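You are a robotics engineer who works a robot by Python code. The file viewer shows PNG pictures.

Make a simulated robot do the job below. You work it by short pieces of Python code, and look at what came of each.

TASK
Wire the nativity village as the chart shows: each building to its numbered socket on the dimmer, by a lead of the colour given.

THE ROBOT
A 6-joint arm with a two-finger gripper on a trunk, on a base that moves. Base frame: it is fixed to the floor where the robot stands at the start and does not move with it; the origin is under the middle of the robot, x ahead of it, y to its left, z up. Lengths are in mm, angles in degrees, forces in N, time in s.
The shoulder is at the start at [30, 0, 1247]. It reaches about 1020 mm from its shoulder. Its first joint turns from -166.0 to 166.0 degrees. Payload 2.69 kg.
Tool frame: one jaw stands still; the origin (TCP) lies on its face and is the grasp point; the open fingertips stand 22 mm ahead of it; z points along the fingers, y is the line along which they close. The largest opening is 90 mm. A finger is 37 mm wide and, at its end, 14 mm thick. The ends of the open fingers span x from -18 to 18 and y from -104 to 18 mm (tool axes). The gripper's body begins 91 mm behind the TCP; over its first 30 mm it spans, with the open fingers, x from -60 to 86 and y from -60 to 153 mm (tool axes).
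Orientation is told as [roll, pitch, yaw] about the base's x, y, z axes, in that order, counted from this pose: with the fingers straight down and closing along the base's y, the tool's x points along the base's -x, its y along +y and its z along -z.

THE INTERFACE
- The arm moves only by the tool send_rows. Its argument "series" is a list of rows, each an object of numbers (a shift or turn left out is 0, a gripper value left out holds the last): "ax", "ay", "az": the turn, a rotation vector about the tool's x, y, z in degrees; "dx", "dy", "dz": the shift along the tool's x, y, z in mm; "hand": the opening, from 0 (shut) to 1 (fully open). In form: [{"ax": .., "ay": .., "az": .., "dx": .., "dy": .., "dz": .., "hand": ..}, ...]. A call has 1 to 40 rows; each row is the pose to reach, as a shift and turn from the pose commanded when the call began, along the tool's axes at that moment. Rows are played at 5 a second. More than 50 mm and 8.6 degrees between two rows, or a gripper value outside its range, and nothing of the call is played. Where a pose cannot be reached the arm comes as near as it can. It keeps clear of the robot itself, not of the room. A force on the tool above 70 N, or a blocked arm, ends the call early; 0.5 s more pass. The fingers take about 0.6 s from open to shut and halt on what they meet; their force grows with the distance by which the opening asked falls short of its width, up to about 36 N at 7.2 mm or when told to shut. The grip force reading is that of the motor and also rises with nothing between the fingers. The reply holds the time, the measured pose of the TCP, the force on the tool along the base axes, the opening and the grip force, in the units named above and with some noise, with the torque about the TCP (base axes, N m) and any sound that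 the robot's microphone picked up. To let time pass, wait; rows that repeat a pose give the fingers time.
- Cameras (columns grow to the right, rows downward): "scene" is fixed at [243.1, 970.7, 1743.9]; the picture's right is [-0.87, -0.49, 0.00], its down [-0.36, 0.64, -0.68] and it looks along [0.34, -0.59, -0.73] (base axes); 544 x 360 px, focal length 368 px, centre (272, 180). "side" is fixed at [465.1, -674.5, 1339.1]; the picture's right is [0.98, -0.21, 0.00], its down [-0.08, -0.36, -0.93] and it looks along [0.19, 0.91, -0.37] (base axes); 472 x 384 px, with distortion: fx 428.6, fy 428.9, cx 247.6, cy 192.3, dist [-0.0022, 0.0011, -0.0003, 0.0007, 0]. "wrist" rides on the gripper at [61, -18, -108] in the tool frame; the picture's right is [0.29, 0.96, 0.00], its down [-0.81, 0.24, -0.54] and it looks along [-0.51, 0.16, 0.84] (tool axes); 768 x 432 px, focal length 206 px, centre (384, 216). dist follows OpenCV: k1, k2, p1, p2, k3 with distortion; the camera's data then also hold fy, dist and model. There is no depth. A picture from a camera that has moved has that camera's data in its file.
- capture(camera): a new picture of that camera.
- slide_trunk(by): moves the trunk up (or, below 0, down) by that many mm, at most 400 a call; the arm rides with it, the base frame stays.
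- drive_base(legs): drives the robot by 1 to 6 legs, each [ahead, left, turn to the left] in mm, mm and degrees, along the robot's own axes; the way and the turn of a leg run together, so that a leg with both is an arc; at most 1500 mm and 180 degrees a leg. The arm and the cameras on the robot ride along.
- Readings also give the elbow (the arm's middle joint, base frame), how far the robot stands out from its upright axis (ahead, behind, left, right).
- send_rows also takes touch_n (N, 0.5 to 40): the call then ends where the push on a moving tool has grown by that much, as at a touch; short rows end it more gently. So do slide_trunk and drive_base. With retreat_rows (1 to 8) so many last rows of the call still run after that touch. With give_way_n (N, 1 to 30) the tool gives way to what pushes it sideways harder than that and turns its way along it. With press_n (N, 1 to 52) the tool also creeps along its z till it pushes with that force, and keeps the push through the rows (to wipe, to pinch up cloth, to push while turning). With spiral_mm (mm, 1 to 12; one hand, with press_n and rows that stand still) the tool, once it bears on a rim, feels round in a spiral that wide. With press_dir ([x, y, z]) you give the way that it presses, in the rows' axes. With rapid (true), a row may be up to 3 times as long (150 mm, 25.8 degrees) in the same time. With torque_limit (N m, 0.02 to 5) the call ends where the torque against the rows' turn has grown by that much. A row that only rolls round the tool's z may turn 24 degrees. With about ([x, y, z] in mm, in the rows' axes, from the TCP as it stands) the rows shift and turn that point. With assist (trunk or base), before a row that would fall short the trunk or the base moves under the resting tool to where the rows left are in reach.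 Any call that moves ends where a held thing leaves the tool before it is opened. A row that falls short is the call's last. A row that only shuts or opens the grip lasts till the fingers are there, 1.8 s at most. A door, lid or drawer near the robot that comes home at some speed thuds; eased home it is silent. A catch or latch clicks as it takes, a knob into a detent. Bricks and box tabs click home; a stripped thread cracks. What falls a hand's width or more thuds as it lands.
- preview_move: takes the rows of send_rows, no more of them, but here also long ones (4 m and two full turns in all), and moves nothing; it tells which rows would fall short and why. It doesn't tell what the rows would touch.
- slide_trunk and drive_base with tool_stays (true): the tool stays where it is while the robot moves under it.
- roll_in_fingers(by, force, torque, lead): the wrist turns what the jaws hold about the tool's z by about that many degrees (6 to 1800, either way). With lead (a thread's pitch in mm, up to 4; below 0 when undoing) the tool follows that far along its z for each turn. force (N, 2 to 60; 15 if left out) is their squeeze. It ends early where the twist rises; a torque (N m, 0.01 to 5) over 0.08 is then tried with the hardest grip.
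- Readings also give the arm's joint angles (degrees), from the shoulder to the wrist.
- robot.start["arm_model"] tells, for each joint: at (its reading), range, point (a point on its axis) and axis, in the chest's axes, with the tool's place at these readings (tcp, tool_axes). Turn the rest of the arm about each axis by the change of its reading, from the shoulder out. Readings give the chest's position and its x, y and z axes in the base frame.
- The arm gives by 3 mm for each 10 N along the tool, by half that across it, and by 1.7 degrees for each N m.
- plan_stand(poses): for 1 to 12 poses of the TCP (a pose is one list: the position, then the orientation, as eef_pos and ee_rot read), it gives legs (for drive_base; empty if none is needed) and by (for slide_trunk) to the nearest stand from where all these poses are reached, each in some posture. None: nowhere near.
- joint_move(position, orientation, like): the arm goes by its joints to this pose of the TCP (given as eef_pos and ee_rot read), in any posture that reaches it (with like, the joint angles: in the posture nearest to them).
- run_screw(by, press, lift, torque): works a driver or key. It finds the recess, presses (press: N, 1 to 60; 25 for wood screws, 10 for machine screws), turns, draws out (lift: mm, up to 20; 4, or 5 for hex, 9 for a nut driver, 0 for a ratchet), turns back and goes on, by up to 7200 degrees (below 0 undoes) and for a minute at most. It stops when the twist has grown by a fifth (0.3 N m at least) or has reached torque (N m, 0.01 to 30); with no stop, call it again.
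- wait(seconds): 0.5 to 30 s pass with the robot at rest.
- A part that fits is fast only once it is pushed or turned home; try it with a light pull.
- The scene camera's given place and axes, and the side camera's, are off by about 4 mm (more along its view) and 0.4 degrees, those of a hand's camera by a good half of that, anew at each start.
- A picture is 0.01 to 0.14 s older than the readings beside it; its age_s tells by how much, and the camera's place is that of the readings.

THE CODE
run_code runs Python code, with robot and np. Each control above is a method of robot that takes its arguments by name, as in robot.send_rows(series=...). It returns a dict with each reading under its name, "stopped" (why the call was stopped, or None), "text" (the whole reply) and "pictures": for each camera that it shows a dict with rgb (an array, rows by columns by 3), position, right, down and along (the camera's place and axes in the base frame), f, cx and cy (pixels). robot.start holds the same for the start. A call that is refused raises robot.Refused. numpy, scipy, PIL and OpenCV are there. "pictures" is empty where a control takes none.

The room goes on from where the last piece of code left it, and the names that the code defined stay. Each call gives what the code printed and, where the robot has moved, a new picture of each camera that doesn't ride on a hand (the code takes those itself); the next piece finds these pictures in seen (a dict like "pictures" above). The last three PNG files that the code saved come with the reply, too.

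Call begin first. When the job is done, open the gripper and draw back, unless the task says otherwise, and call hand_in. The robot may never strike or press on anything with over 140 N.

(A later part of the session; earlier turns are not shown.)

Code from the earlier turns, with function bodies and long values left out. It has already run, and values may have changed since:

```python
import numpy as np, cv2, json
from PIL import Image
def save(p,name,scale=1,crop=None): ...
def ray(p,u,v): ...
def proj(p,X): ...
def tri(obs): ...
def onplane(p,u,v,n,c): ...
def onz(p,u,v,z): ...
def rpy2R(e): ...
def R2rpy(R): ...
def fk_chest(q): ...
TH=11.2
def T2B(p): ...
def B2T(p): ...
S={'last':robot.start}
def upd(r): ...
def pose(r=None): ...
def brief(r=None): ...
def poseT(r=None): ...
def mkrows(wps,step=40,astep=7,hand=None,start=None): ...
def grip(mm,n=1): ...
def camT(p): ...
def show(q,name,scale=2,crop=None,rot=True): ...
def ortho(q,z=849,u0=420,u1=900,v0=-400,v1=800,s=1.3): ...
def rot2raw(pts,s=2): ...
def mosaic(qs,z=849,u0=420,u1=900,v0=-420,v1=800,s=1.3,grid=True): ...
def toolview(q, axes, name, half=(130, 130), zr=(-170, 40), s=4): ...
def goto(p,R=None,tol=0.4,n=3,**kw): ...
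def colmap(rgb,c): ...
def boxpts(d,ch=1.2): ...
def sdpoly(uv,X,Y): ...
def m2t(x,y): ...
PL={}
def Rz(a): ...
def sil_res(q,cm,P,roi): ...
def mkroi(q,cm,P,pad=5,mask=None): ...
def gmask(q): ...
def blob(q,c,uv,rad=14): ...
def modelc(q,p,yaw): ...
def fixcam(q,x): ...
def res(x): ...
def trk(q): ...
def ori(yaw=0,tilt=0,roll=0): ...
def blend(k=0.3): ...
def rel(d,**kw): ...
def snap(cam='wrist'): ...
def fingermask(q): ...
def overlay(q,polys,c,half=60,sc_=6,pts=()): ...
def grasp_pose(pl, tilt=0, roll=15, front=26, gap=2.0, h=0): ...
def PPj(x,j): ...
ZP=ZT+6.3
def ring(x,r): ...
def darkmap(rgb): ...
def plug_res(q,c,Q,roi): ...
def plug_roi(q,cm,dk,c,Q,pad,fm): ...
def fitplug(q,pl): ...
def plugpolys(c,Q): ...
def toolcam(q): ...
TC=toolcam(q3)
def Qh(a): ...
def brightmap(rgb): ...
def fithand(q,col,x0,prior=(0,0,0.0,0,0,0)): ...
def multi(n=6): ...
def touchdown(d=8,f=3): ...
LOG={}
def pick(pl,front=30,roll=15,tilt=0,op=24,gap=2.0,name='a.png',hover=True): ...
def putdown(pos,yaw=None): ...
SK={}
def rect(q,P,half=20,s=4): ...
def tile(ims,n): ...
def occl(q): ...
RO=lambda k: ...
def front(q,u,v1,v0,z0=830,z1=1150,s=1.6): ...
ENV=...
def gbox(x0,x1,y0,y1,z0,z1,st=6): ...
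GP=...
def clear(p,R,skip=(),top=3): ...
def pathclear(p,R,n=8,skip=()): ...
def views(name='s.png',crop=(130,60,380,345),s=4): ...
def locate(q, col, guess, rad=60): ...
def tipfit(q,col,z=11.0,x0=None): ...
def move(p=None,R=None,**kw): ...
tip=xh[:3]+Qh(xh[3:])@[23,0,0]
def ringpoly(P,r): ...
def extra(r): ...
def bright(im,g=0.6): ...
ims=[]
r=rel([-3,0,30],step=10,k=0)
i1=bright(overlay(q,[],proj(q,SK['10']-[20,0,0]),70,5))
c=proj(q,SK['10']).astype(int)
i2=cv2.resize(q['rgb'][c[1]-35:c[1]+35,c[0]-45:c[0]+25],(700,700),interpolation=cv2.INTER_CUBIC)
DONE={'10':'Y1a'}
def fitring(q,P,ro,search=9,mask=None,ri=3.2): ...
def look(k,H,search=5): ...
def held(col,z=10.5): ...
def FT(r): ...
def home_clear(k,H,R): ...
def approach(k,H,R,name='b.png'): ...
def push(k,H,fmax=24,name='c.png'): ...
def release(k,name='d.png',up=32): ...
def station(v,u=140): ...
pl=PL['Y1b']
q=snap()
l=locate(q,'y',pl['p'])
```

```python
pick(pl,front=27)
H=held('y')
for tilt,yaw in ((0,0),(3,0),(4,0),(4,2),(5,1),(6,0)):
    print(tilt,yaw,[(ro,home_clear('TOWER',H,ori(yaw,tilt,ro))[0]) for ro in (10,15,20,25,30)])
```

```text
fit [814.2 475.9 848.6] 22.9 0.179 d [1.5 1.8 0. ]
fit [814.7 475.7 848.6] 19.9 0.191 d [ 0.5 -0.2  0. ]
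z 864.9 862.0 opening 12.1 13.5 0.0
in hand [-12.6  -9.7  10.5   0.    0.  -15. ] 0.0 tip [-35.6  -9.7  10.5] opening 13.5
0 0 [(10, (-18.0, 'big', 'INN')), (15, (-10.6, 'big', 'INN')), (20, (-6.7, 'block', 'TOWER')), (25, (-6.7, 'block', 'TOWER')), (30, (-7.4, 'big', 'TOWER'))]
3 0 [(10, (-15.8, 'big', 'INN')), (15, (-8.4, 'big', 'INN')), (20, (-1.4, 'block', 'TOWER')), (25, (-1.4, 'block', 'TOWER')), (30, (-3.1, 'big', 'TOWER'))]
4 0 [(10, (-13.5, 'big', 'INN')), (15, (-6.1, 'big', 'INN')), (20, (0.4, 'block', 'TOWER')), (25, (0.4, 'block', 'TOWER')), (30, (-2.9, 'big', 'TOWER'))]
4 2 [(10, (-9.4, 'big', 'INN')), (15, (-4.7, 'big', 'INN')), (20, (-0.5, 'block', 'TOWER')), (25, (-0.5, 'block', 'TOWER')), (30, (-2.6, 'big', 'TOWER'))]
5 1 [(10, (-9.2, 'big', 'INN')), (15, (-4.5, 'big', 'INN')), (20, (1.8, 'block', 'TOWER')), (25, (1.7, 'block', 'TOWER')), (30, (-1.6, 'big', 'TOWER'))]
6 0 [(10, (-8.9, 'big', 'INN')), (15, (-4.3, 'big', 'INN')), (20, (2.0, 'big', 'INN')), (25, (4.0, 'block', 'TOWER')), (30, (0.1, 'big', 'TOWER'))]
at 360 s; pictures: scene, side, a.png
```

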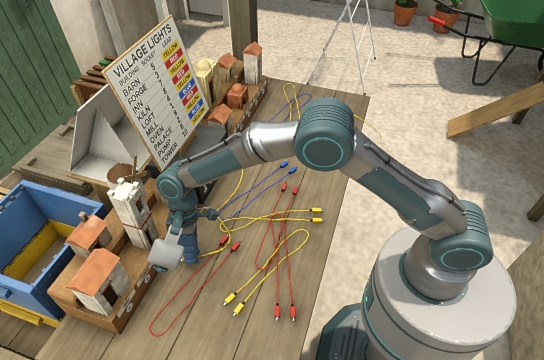

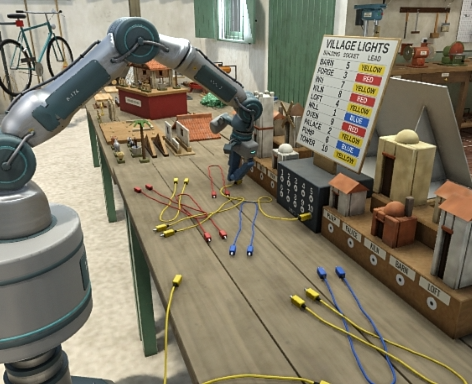

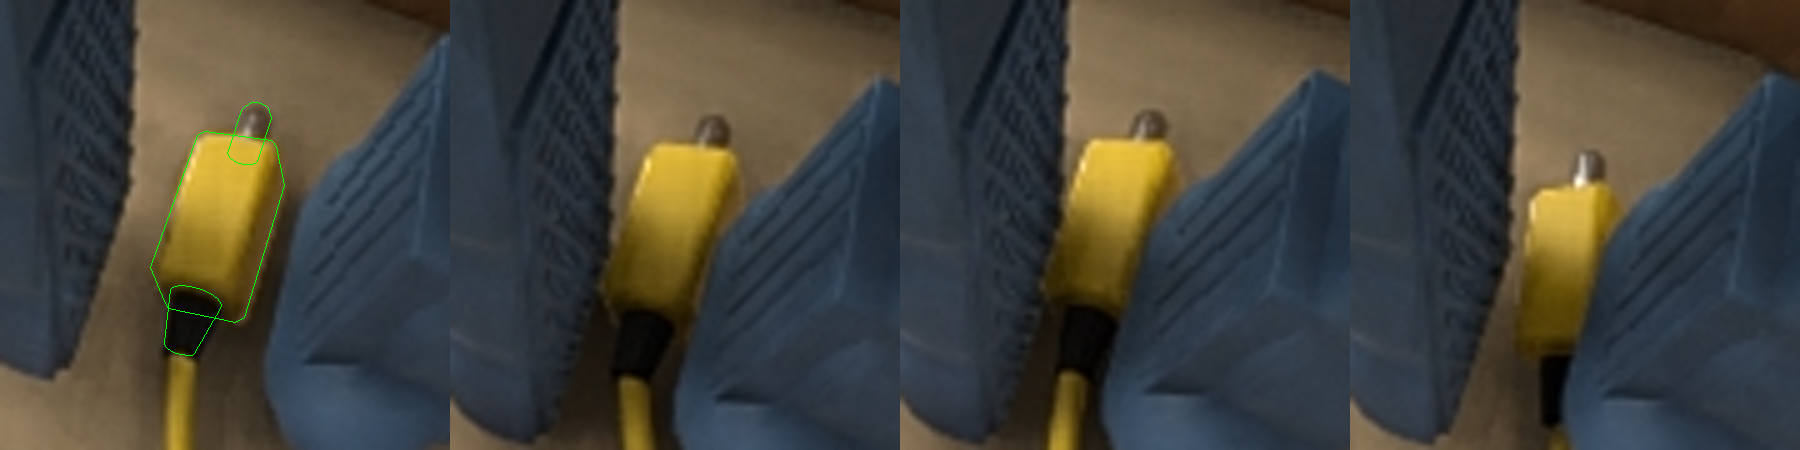

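```python
print(S['last']['text'])
r=upd(robot.wait(seconds=1));print(r['text']);q=snap();Image.fromarray(overlay(q,[],proj(TC,[-14,-7,11]),60,6)).save('a.png')
```

```text
time: 359.5
eef_pos: [690.3, 625.0, 872.7]
ee_rot: [14.8, 0.1, 31.2]
force: [-0.2, 1.2, 0.5]
torque: [0.01, 0.0, 0.0]
opening: 13.5
finger_force: 0.0
joint angles: [-8.1, 46.9, 0.0, 79.3, 17.2, 57.9, -21.6]
elbow: [410.6, 460.0, 1294.5]
joints allow a turn about the tool's z of: [190.0, -150.0]
trunk travel left (down, up): [-116.0, 424.0]
robot x, y, heading: [79.1, 350.9, 11.3]
stands out: [725.0, 270.0, 282.0, 270.0]
chest position: [81.2, 349.1, 1047.2]
chest axes: [[0.9804, 0.1971, -0.0037], [-0.1972, 0.9804, -0.0005], [0.0035, 0.0012, 1.0]]
time: 360.6
eef_pos: [690.6, 625.0, 872.4]
ee_rot: [14.8, 0.1, 31.2]
force: [1.1, -0.2, 0.0]
mean force: [0.04, 0.31, 0.1]
torque: [0.04, -0.02, 0.03]
opening: 0.1
finger_force: 27.9
joint angles: [-8.1, 47.0, 0.0, 79.3, 17.2, 57.9, -21.6]
elbow: [410.6, 460.0, 1294.5]
trunk travel left (down, up): [-116.0, 424.0]
robot x, y, heading: [79.1, 350.9, 11.3]
stands out: [725.0, 270.0, 282.0, 270.0]
chest position: [81.3, 349.2, 1047.2]
chest axes: [[0.9804, 0.1971, -0.0038], [-0.1971, 0.9804, -0.0005], [0.0036, 0.0013, 1.0]]
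at 361 s; pictures: scene, side, a.png
```

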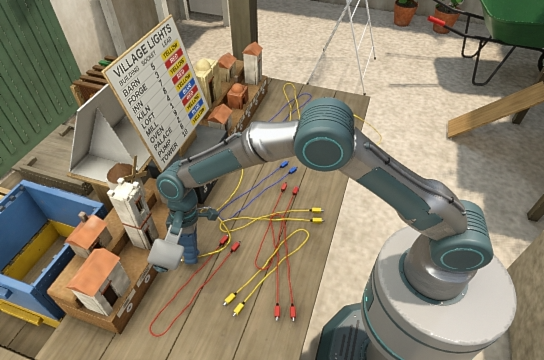

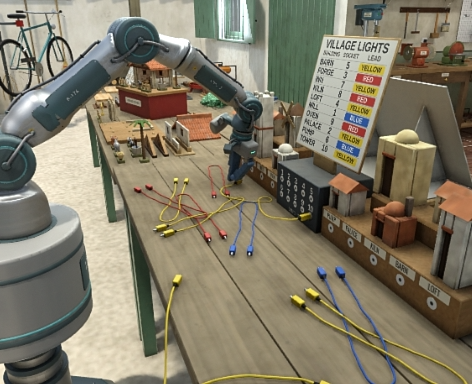

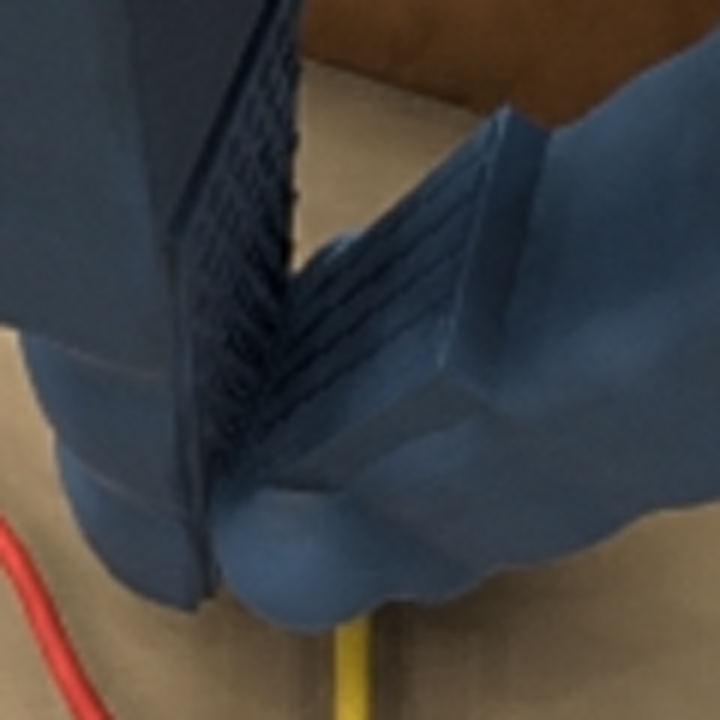

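```python
def pick(pl,tipx=-39.5,roll=15,op=24,gap=2.0,name='a.png',hs=(40,16)):
    ims=[];front=-tipx-10.5
    for h in hs:
        p,R=grasp_pose(pl,0,roll,front,gap);move(p+[0,0,h],R,hand=op/90,k=0.5);q=snap();f=fitplug(q,pl)
        print('fit',f[0],round(f[1],1),round(f[2],3),'d',f[0]-pl['p'])
        if f[2]>0.27 or np.linalg.norm(f[0]-pl['p'])>12:
            Image.fromarray(overlay(q,plugpolys(f[0],Rz(f[1])),proj(q,f[0]),100,5)).save(name);raise RuntimeError('poor fit')
        pl['p'],pl['yaw']=f[:2]
    ims.append(overlay(q,plugpolys(f[0],Rz(f[1])),proj(q,f[0]),45,5))
    S['cmd']=(q['tcp'],S['cmd'][1])
    p,R=grasp_pose(pl,0,roll,front,gap);move(p+[0,0,16],R,k=0)
    r=move(p+[0,0,-2],step=1.5,touch_n=3);z1=poseT()[0][2]
    if z1>868: brief();Image.fromarray(overlay(snap(),[],proj(TC,[-17,-7,12]),80,5)).save(name);raise RuntimeError('touched too high')
    x,e=fithand(snap(),pl['c'],[tipx+23,-9,14.3,0,0,-roll],(0,0,10,0.05,1,1));ex=x[0]-23-tipx
    if abs(ex)>1 and abs(ex)<6 and e<0.27: rel([0,0,1],k=0);rel(S['cmd'][1][:,0]*ex,k=0)
    grip(15);touchdown(8);z2=poseT()[0][2]
    c=proj(TC,[-17,-7,12]);q=snap();ims.append(overlay(q,[],c,45,5));LOG['pre']=q
    grip(0,2);o1=S['last']['opening'];q=snap();ims.append(overlay(q,[],c,45,5));LOG['shut']=q
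    try:
        rel([0,0,10],step=4,k=0);rel([0,0,6],k=0);upd(robot.wait(seconds=2))
    finally:
        q=snap();ims.append(overlay(q,[],c,45,5));LOG['held']=q
        print('z',z1,z2,'trim',round(ex,1),'opening',o1,S['last']['opening'],S['last']['finger_force'])
        Image.fromarray(np.hstack(ims)).save(name)
    assert S['last']['opening']>9 and S['last']['finger_force']>25,'not held'
def relook(pl,h=55,op=40):
    p,R=grasp_pose(pl,0,15,29);move(p+[0,0,h],R,hand=op/90);q=snap();l=locate(q,pl['c'],pl['p'],45);print('seen',[(f[0],round(f[1]),round(f[2],2)) for f in l])
    if not l: show(q,'a.png');raise RuntimeError('plug not seen')
    pl['p'],pl['yaw']=l[0][:2]
rel([0,0,20]);relook(pl);pick(pl,-40);H=held('y')
for tilt,yaw in ((0,0),(3,0),(4,0),(5,0)):
    print(tilt,yaw,[(ro,home_clear('TOWER',H,ori(yaw,tilt,ro))[0]) for ro in (18,22,26)])
```

```text
STOPPED: stopped in row 1: the held thing left the tool; the commanded pose is now the measured one
Traceback (most recent call last):
  File "code44", line 31, in <module>
    rel([0,0,20]);relook(pl);pick(pl,-40);H=held('y')
    ~~~^^^^^^^^^^
  File "code13", line 21, in rel
    def rel(d,**kw): return move(S['cmd'][0]+d,**kw)
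                            ~~~~^^^^^^^^^^^^^^^^^^^^
  File "code33", line 6, in move
    if r['stopped'] and 'touch' not in r['stopped'] and 'as much as was asked' not in r['stopped']: raise RuntimeError(r['stopped'])
                                                                                                    ^^^^^^^^^^^^^^^^^^^^^^^^^^^^^^^^
RuntimeError: stopped in row 1: the held thing left the tool; the commanded pose is now the measured one
at 361 s; pictures: scene, side
```

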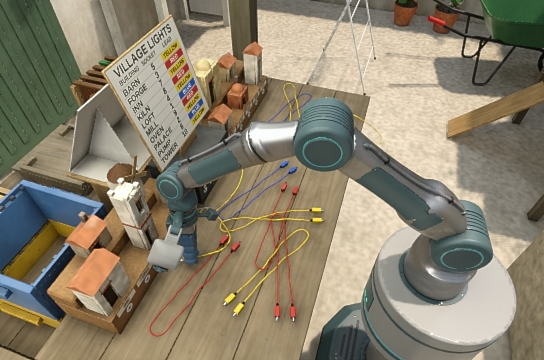

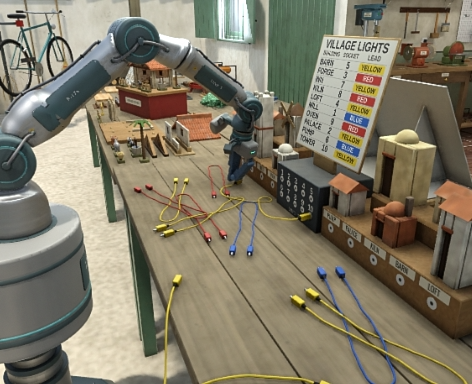

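```python
rel([0,0,20]);relook(pl);pick(pl,-40);H=held('y')
for tilt,yaw in ((0,0),(3,0),(4,0),(5,0)):
    print(tilt,yaw,[(ro,home_clear('TOWER',H,ori(yaw,tilt,ro))[0]) for ro in (18,22,26)])
```

```text
seen [(array([811. , 480.1, 848.6]), 30, np.float64(0.17))]
fit [811.  480.4 848.6] 31.4 0.179 d [-0.   0.3  0. ]
fit [810.4 481.3 848.6] 30.8 0.192 d [-0.6  0.9  0. ]
z 864.1 861.1 trim -0.9 opening 11.4 11.4 36.1
in hand [-16.3  -7.   10.5   0.6   1.2 -13.2] 0.164 tip [-39.3  -6.8  11. ] opening 11.4
0 0 [(18, (-3.6, 'big', 'INN')), (22, (-3.0, 'block', 'TOWER')), (26, (-3.0, 'block', 'TOWER'))]
3 0 [(18, (-1.9, 'big', 'INN')), (22, (2.3, 'block', 'TOWER')), (26, (2.3, 'block', 'TOWER'))]
4 0 [(18, (-1.8, 'big', 'INN')), (22, (4.1, 'block', 'TOWER')), (26, (4.1, 'block', 'TOWER'))]
5 0 [(18, (-0.2, 'big', 'INN')), (22, (5.9, 'block', 'TOWER')), (26, (5.9, 'block', 'TOWER'))]
at 374 s; pictures: scene, side, a.png
```

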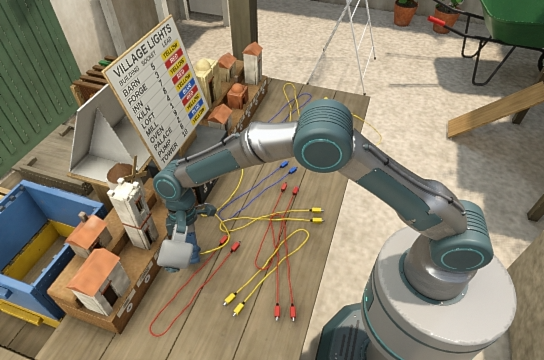

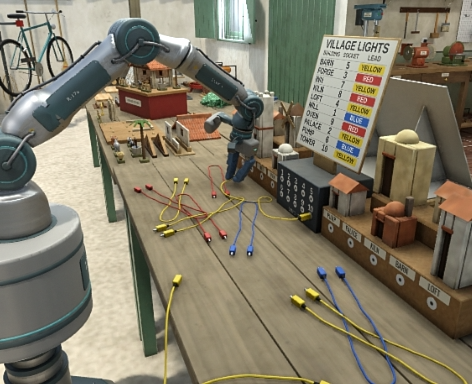

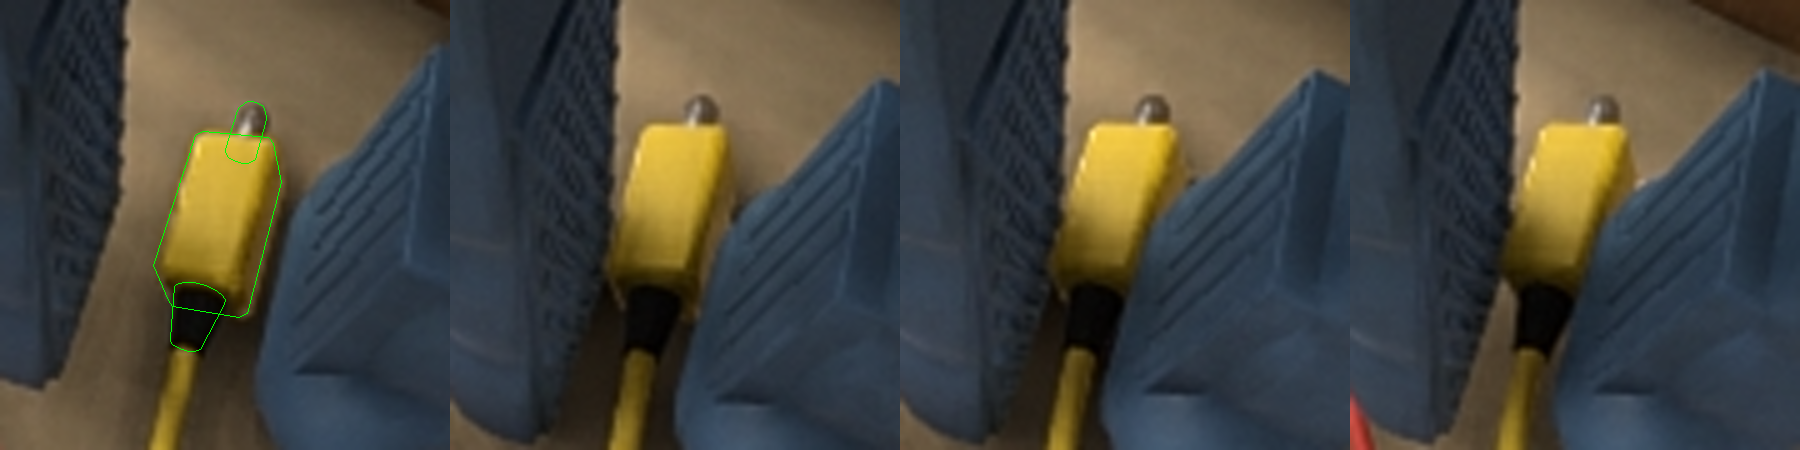

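```python
for k in('OVEN','MILL','TOWER','FORGE','INN'): SK[k]+=[0,-1.2,-0.7]
move([780,490,888],step=10)
R=ori(0,3.5,23);d=approach('TOWER',H,R)
```

```text
clear at home [(3.2, 'block', 'TOWER'), (7.3, 'big', 'INN')]
ring (array([869.3, 500.4, 877.8]), np.float64(0.9570520818158574), np.float64(0.9849686847599165)) d [13.9  0.3 -0.9]
ring (array([869.3, 499.6, 877.8]), np.float64(0.9454482884545525), np.float64(0.9169102296450939)) d [ 7.1 -1.2  0.1]
ring (array([869.3, 500. , 877.8]), np.float64(0.9382734585776333), np.float64(0.8968684759916493)) d [6.6 1.  0.6]
touch True d [ 1.7 -2.   1. ] 0.9 F [-1.  -0.6  0.5] op 11.4
at 382 s; pictures: scene, side, b.png
```

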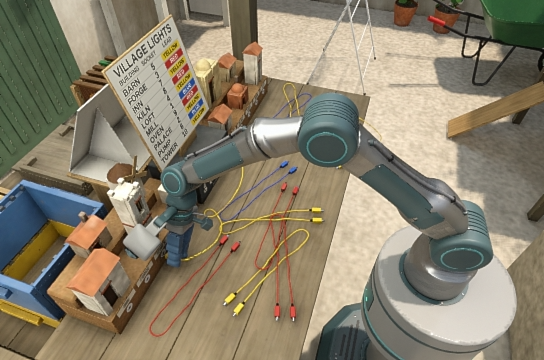

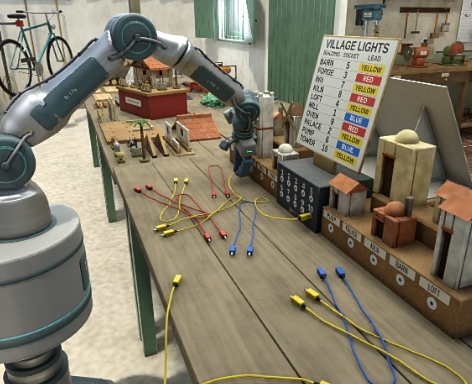

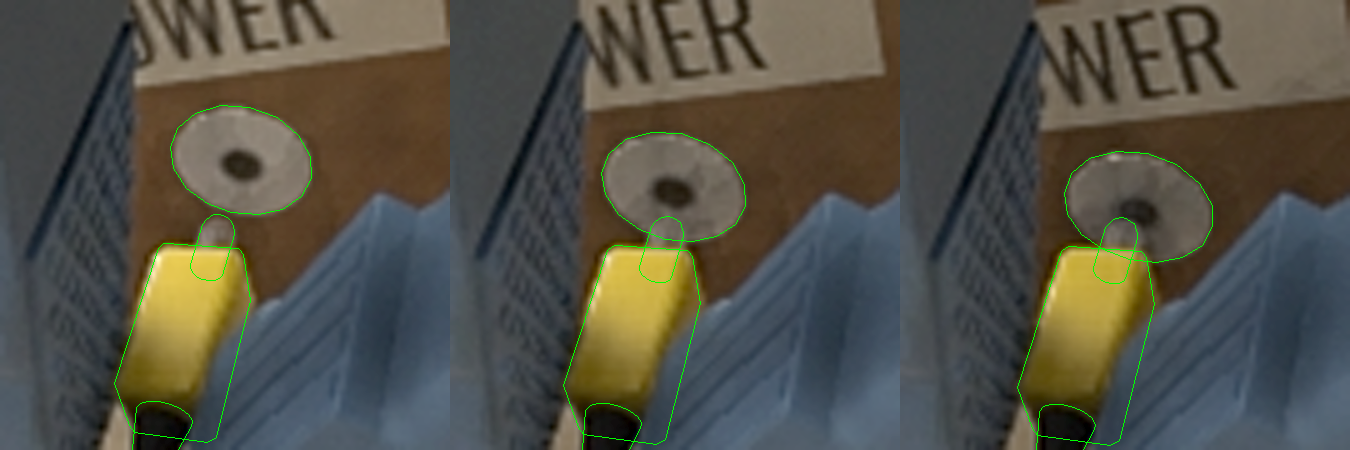

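```python
def soft(e): return 0. if abs(e)<0.6 else np.sign(e)*max(0.3,abs(e)-0.9,abs(e)*0.45)
def align(k,H,dist=4.0,n=6):
    for i in range(n):
        d,im,f,q=look(k,H,4);print(' align',d,f and round(f[1],2))
        if f is None or f[1]<0.65: Image.fromarray(im).save('b.png');raise RuntimeError('ring not found')
        if abs(d[1])<0.75 and abs(d[2])<0.9 and d[0]<dist+2.5: break
        rel([d[0]-dist if abs(d[0]-dist)>1.5 else 0,soft(d[1]),soft(d[2])],k=0,rep=1,margin=0)
    return d,im
def seat(k,H,name='b.png',ims=()):
    ims=list(ims)
    for j in range(3):
        d,im=align(k,H);ims.append(im)
        r=rel([d[0]+2.5,0,0],step=1,touch_n=3.5,k=0,margin=0);d,im,f,q=look(k,H,4);ims.append(im)
        print('touch',r['stopped'] is not None,'d',d,f and round(f[1],2),'F',FT(r),'op',r['opening'])
        if d[0]<-0.5 or (abs(d[1])<1.3 and abs(d[2]+1.2*d[0]*0)<1.6): break
        rel([-2.5,0,0],k=0,margin=0)
    Image.fromarray(tile(ims,min(4,len(ims)))).save(name);return d
def approach(k,H,R,name='b.png'):
    print('clear at home',home_clear(k,H,R))
    move(SK[k]+[-40,0,3]-R@H['tip'],R,step=20,astep=6);move(SK[k]+[-13,0,0.5]-R@H['tip'],step=10,k=0.5)
    d,im,f,q=look(k,H,8);print('ring',f,'d',d)
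    if f is None or f[1]<0.7: Image.fromarray(im).save(name);raise RuntimeError('ring not found')
    rel([d[0]-5,soft(d[1]),soft(d[2])],k=0,rep=1)
    return seat(k,H,name,[im])
rel([-2.5,0,0],k=0,margin=0);d=seat('TOWER',H)
```

```text
align [ 3.8 -1.1  0.3] 0.92
 align [ 3.7 -1.2 -0.1] 0.91
 align [4.2 0.  0.5] 0.93
touch True d [ 1.3  0.8 -0.3] 0.92 F [-2.  -0.6  0.9] op 11.4
at 385 s; pictures: scene, side, b.png
```

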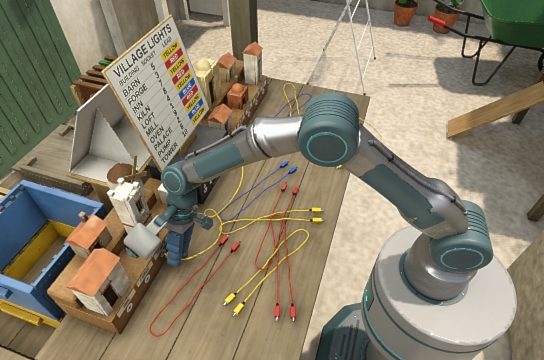

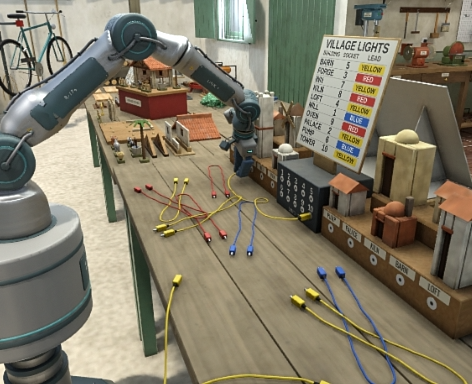

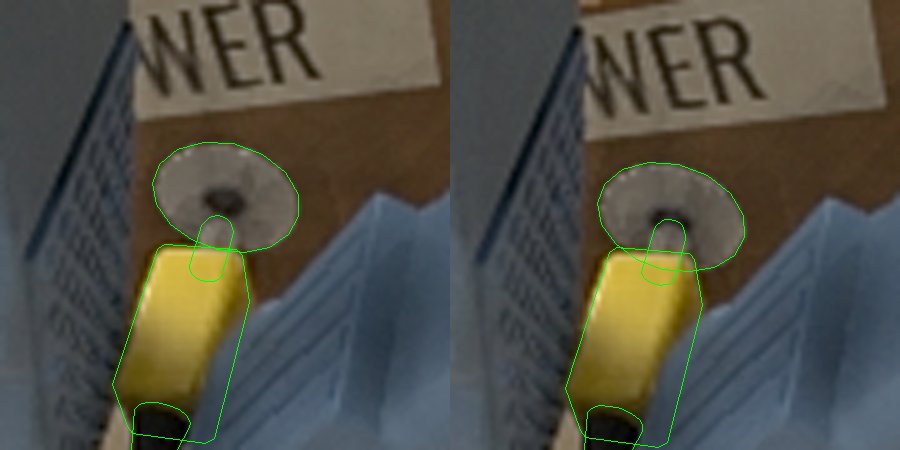

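```python
rel([0,0,0.6],k=0,margin=None);ok=push('TOWER',H,fmax=20);print(ok)
```

```text
push -1.8:3/-0/1 -1.3:3/-1/1 -0.0:5/0/1 0.2:7/-1/1 2.9:10/-1/3 3.4:12/-1/3 3.7:13/-1/3 5.9:11/-2/4 ['heard: snap'] 6.3:13/-0/4 7.1:16/-1/4 7.1:18/-0/3 op 11.4 snapped True
pull [ 4.  -0.2 -3.8] depth 6.3 []
True
at 393 s; pictures: scene, side, c.png
```

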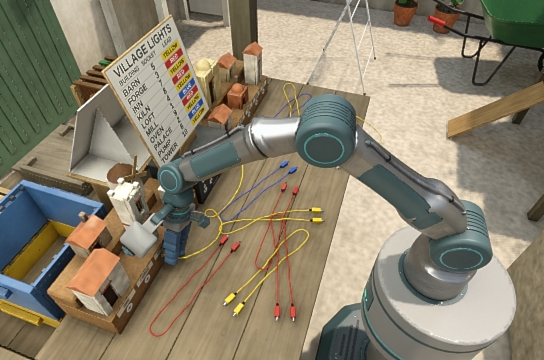

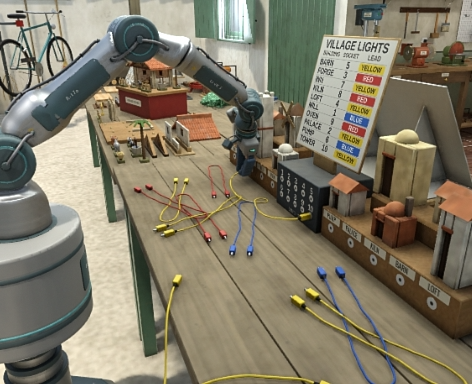

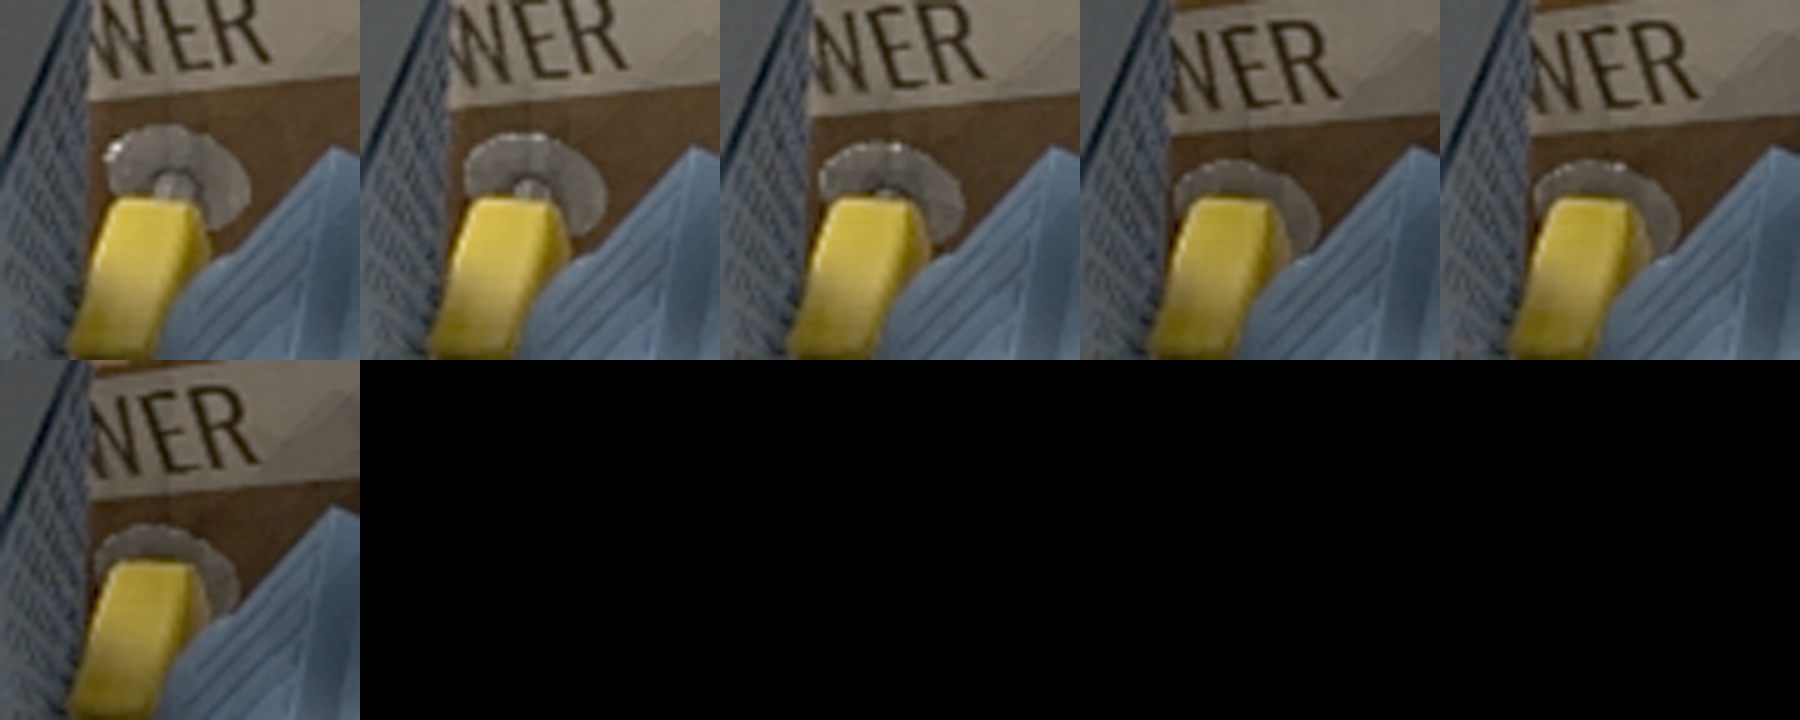

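```python
def release(k,name='d.png',up=30):
    rel([1,0,0],k=0,margin=None);r=grip(18);R=S['cmd'][1];rel(R[:,1]*1.5+[-1,0,0],k=0,margin=None)
    for d in ([-5,0,4],-R[:,2]*up+[-6,0,0]):
        r=rel(np.array(d,float),step=6,k=0,touch_n=8,margin=0)
        if r['stopped']: raise RuntimeError('touched on the way up '+str(FT(r)))
    rel([-22,0,10],margin=0,hand=45/90);q=snap();Image.fromarray(bright(overlay(q,[],proj(q,SK[k]-[20,0,0]),70,4),0.7)).save(name)
def survey(vs,u=720,z=1060,name='m.png',v0=-420,v1=800):
    qs=[]
    for v in vs:
        move([u,v,z],ori(0,0,0),hand=0);qs.append(snap())
    Image.fromarray(mosaic(qs,z=846,v0=v0,v1=v1,s=1.4 if v1-v0>900 else 2)).save(name);return qs
release('TOWER');DONE['TOWER']='Y1b'
move([740,480,1000],ori(0,0,0));qs=survey([560,400,240,80],v0=-50,v1=750)
```

```text
at 407 s; pictures: scene, side, d.png, m.png
```

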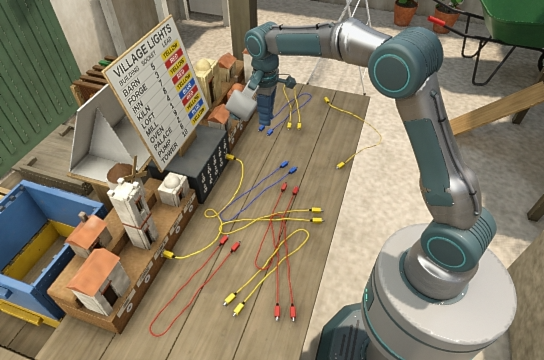

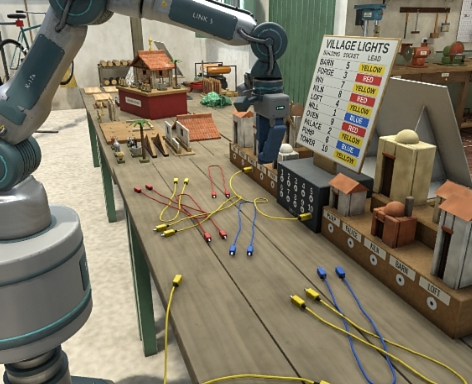

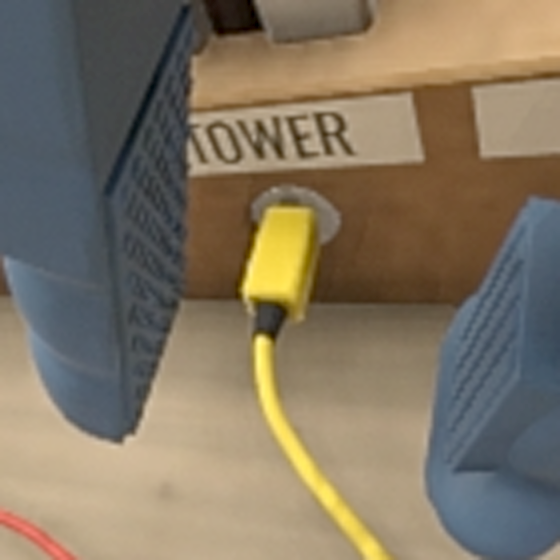

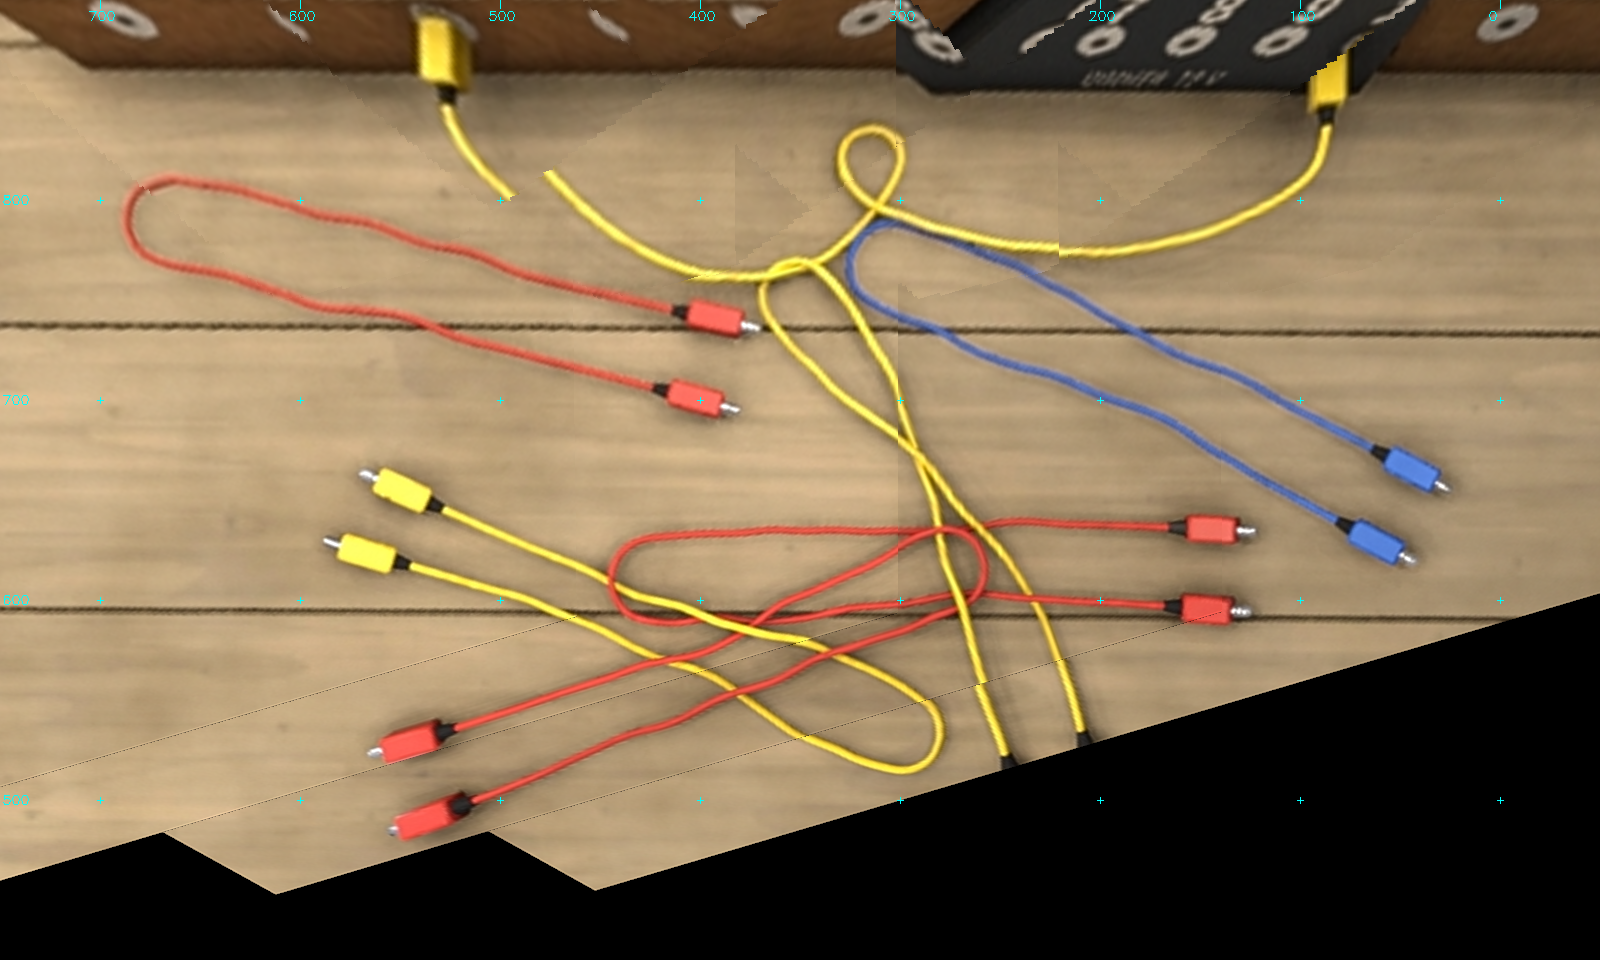

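```python
def addplug(k):
    P=SK[k];ENV['plug'+k]=(P[0]-29,P[0],P[1]-7.5,P[1]+7.5,P[2]-7.5,P[2]+7.5)
GP['mov']=np.vstack([gbox(-23,23,-31,-12,-7,9,4),gbox(-18,18,-39,-20,-20,7,4),gbox(-18,18,-50,-25,-45,-20),gbox(-18,18,-66,-30,-90,-45)])
addplug('TOWER');addplug('10')
def options(k,H,tilts=(0,),rolls=range(-15,31,5)):
    sv=ENV.pop('plug'+k,None)
    for t in tilts:
        out=[]
        for ro in rolls:
            R=ori(0,t,ro);c=[x for x in clear(SK[k]+[7.5,0,0]-R@H['tip'],R,top=8) if not(x[1] in('fix','mov','motor') and x[2] in('dimmer','platL','platR'))][0];out.append('%d:%.0f %s/%s'%(ro,*c))
        print(k,'tilt',t,' | '.join(out))
options('9',H);options('OVEN',H,(0,3))
pl=PL['R1b'];pl['p']=np.array([702,403,ZP]);pl['yaw']=-104
move([680,400,980],ori(-104,0,15));relook(pl);pick(pl,-38.5);H=held('r')
```

```text
9 tilt 0 -15:-5 big/OVEN | -10:-1 big/OVEN | -5:1 mov/plug10 | 0:0 mov/plug10 | 5:-0 mov/plug10 | 10:-1 mov/plug10 | 15:-2 mov/plug10 | 20:-2 mov/plug10 | 25:-4 mov/plug10 | 30:-6 block/dimmer
OVEN tilt 0 -15:-18 big/TOWER | -10:-18 big/TOWER | -5:-18 big/TOWER | 0:-18 big/TOWER | 5:-18 big/TOWER | 10:-6 big/TOWER | 15:-2 block/OVEN | 20:-2 block/OVEN | 25:-2 block/dimmer | 30:-7 block/dimmer
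OVEN tilt 3 -15:-11 big/TOWER | -10:-11 big/TOWER | -5:-11 big/TOWER | 0:-11 big/TOWER | 5:-11 big/TOWER | 10:-6 big/TOWER | 15:4 block/OVEN | 20:4 block/OVEN | 25:-2 block/dimmer | 30:-7 block/dimmer
seen [(array([701.8, 404.3, 848.6]), -105, np.float64(0.14))]
fit [702.3 404.3 848.6] -105.1 0.155 d [0.5 0.  0. ]
fit [702.3 404.  848.6] -105.8 0.169 d [ 0.1 -0.4  0. ]
z 864.2 860.9 trim 0.6 opening 11.4 11.4 35.7
in hand [-13.6  -6.8  10.5   0.3  -1.7 -14.2] 0.173 tip [-36.6  -6.7   9.8] opening 11.4
at 423 s; pictures: scene, side, a.png
```

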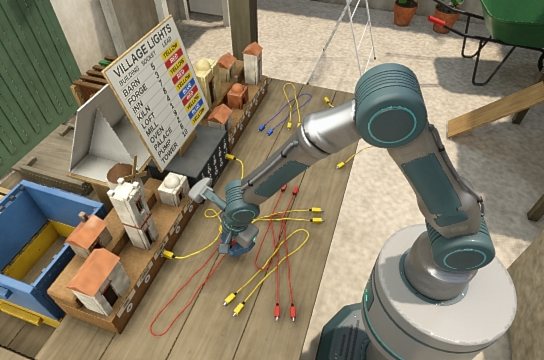

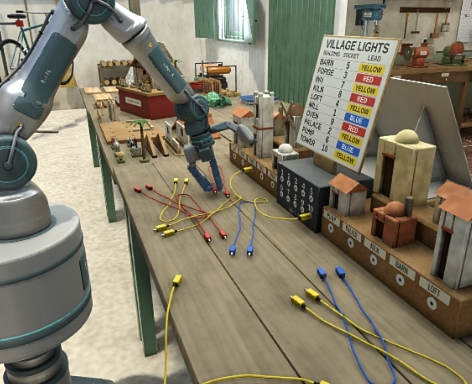

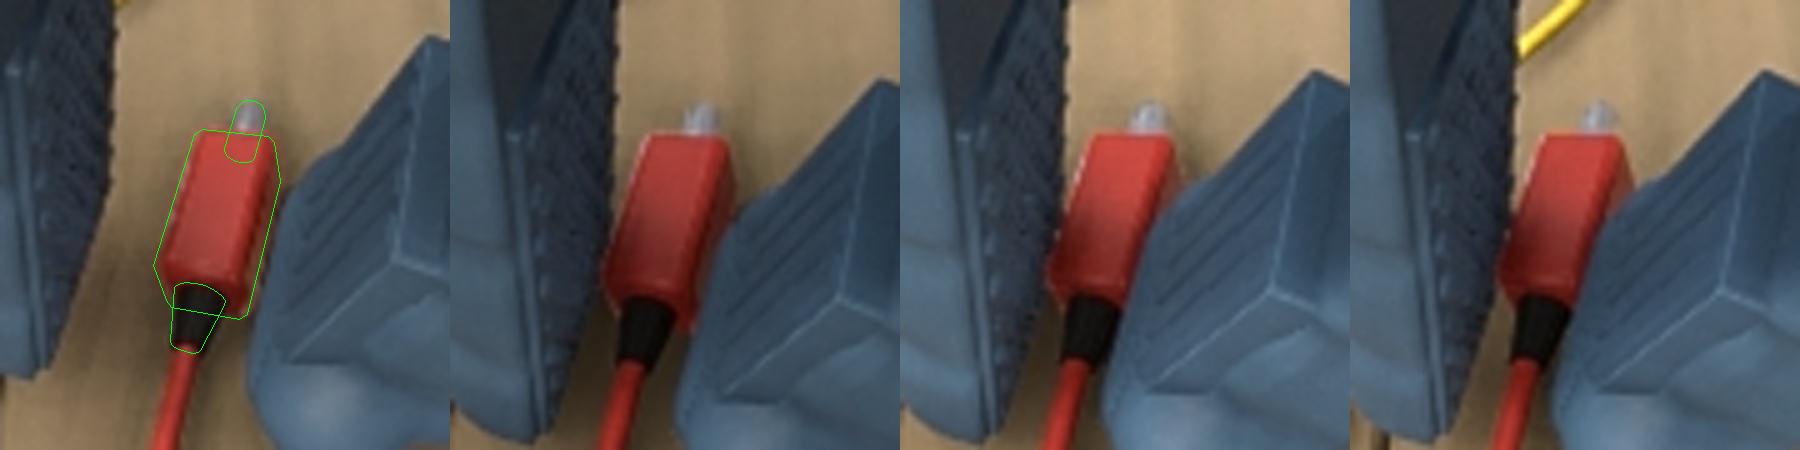

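```python
GP['mov']=np.vstack([gbox(-23,23,-31,-12,-7,9,4),gbox(-18,18,-36,-20,-20,5,4),gbox(-18,18,-50,-25,-45,-20),gbox(-18,18,-66,-30,-90,-45)])
def addplug(k):
    P=SK[k];ENV['plug'+k]=(P[0]-29,P[0],P[1]-6.5,P[1]+6.5,P[2]-6.5,P[2]+6.5)
addplug('TOWER');addplug('10')
rel([0,0,25],step=12);move([700,300,905],ori(-80,0,8),step=20);move([735,170,900],ori(-20,0,0),step=20,astep=6)
H=held('r');R=ori(0,0,-3);d=approach('9',H,R)
```

```text
in hand [-14.5  -7.2  10.5   0.3   0.1 -14.2] 0.143 tip [-37.5  -7.1  10.6] opening 11.4
clear at home [(9.8, 'big', 'OVENd'), (11.5, 'block', 'dimmer')]
ring (array([857.7, 139.2, 878.2]), np.float64(0.943979750417815), np.float64(1.0)) d [12.7 -0.2  0.3]
 align [ 5.1 -0.1  0.4] 0.93
touch True d [ 1.4 -0.4 -0.1] 0.93 F [0.5 0.8 1.7] op 11.4
at 434 s; pictures: scene, side, b.png
```

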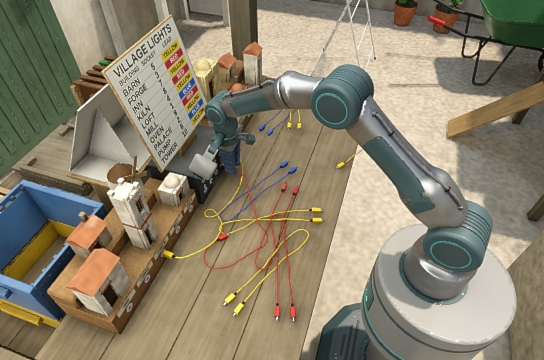

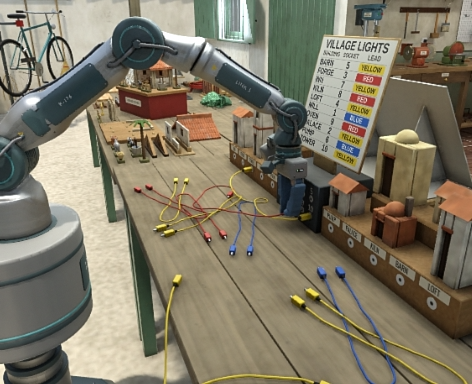

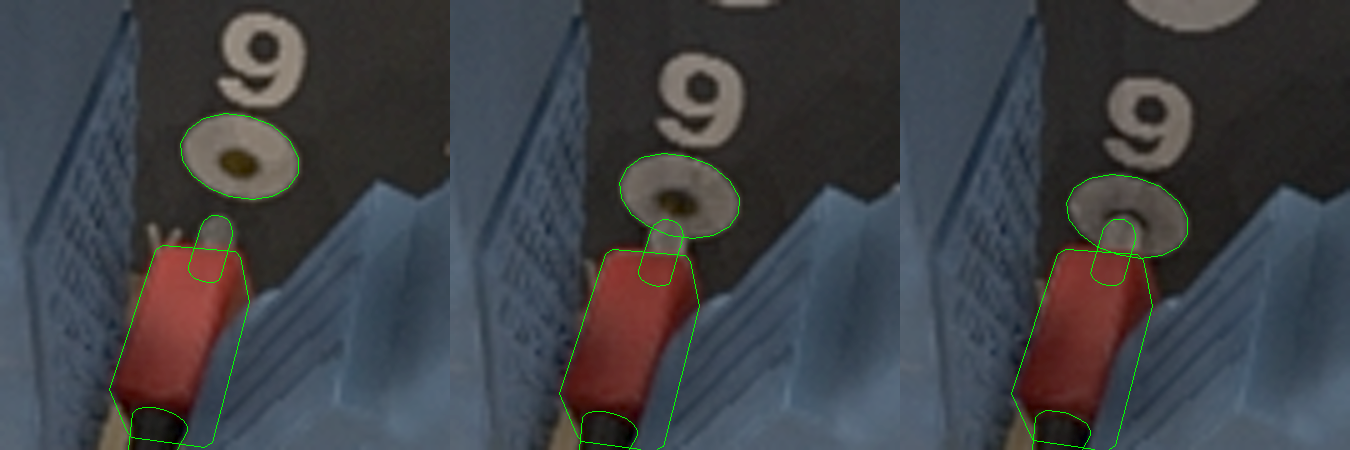

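```python
def release(k,name='d.png',up=30,op=17):
    rel([1,0,0],k=0,margin=None);r=grip(op);R=S['cmd'][1];rel(R[:,1]*1.2+[-1,0,0],k=0,margin=None)
    for d in ([-3,0,5],-R[:,2]*up+[-8,0,0]):
        r=rel(np.array(d,float),step=6,k=0,touch_n=8,margin=-1)
        if r['stopped']: raise RuntimeError('touched on the way up '+str(FT(r)))
    rel([-22,0,10],margin=0,hand=45/90);q=snap();Image.fromarray(bright(overlay(q,[],proj(q,SK[k]-[20,0,0]),70,4),0.7)).save(name)
def finish(k,H,lead,dz=0.6,**kw):
    rel([0,0,dz],k=0,margin=None);ok=push(k,H,fmax=21)
    if ok: release(k,**kw);addplug(k);DONE[k]=lead
    print(k,'done' if ok else 'NOT done');return ok
finish('9',H,'R1b')
```

```text
push -1.1:1/-0/1 -0.7:3/0/2 0.1:4/1/3 2.5:6/-0/2 3.0:9/1/2 2.9:10/2/2 4.5:9/1/3 6.7:8/-0/2 ['heard: snap'] 6.4:10/1/4 6.4:13/3/2 6.4:15/1/4 6.5:20/0/2 op 11.4 snapped True
pull [ 4.3  1.  -2.8] depth 6.5 []
9 done
at 448 s; pictures: scene, side, c.png, d.png
```

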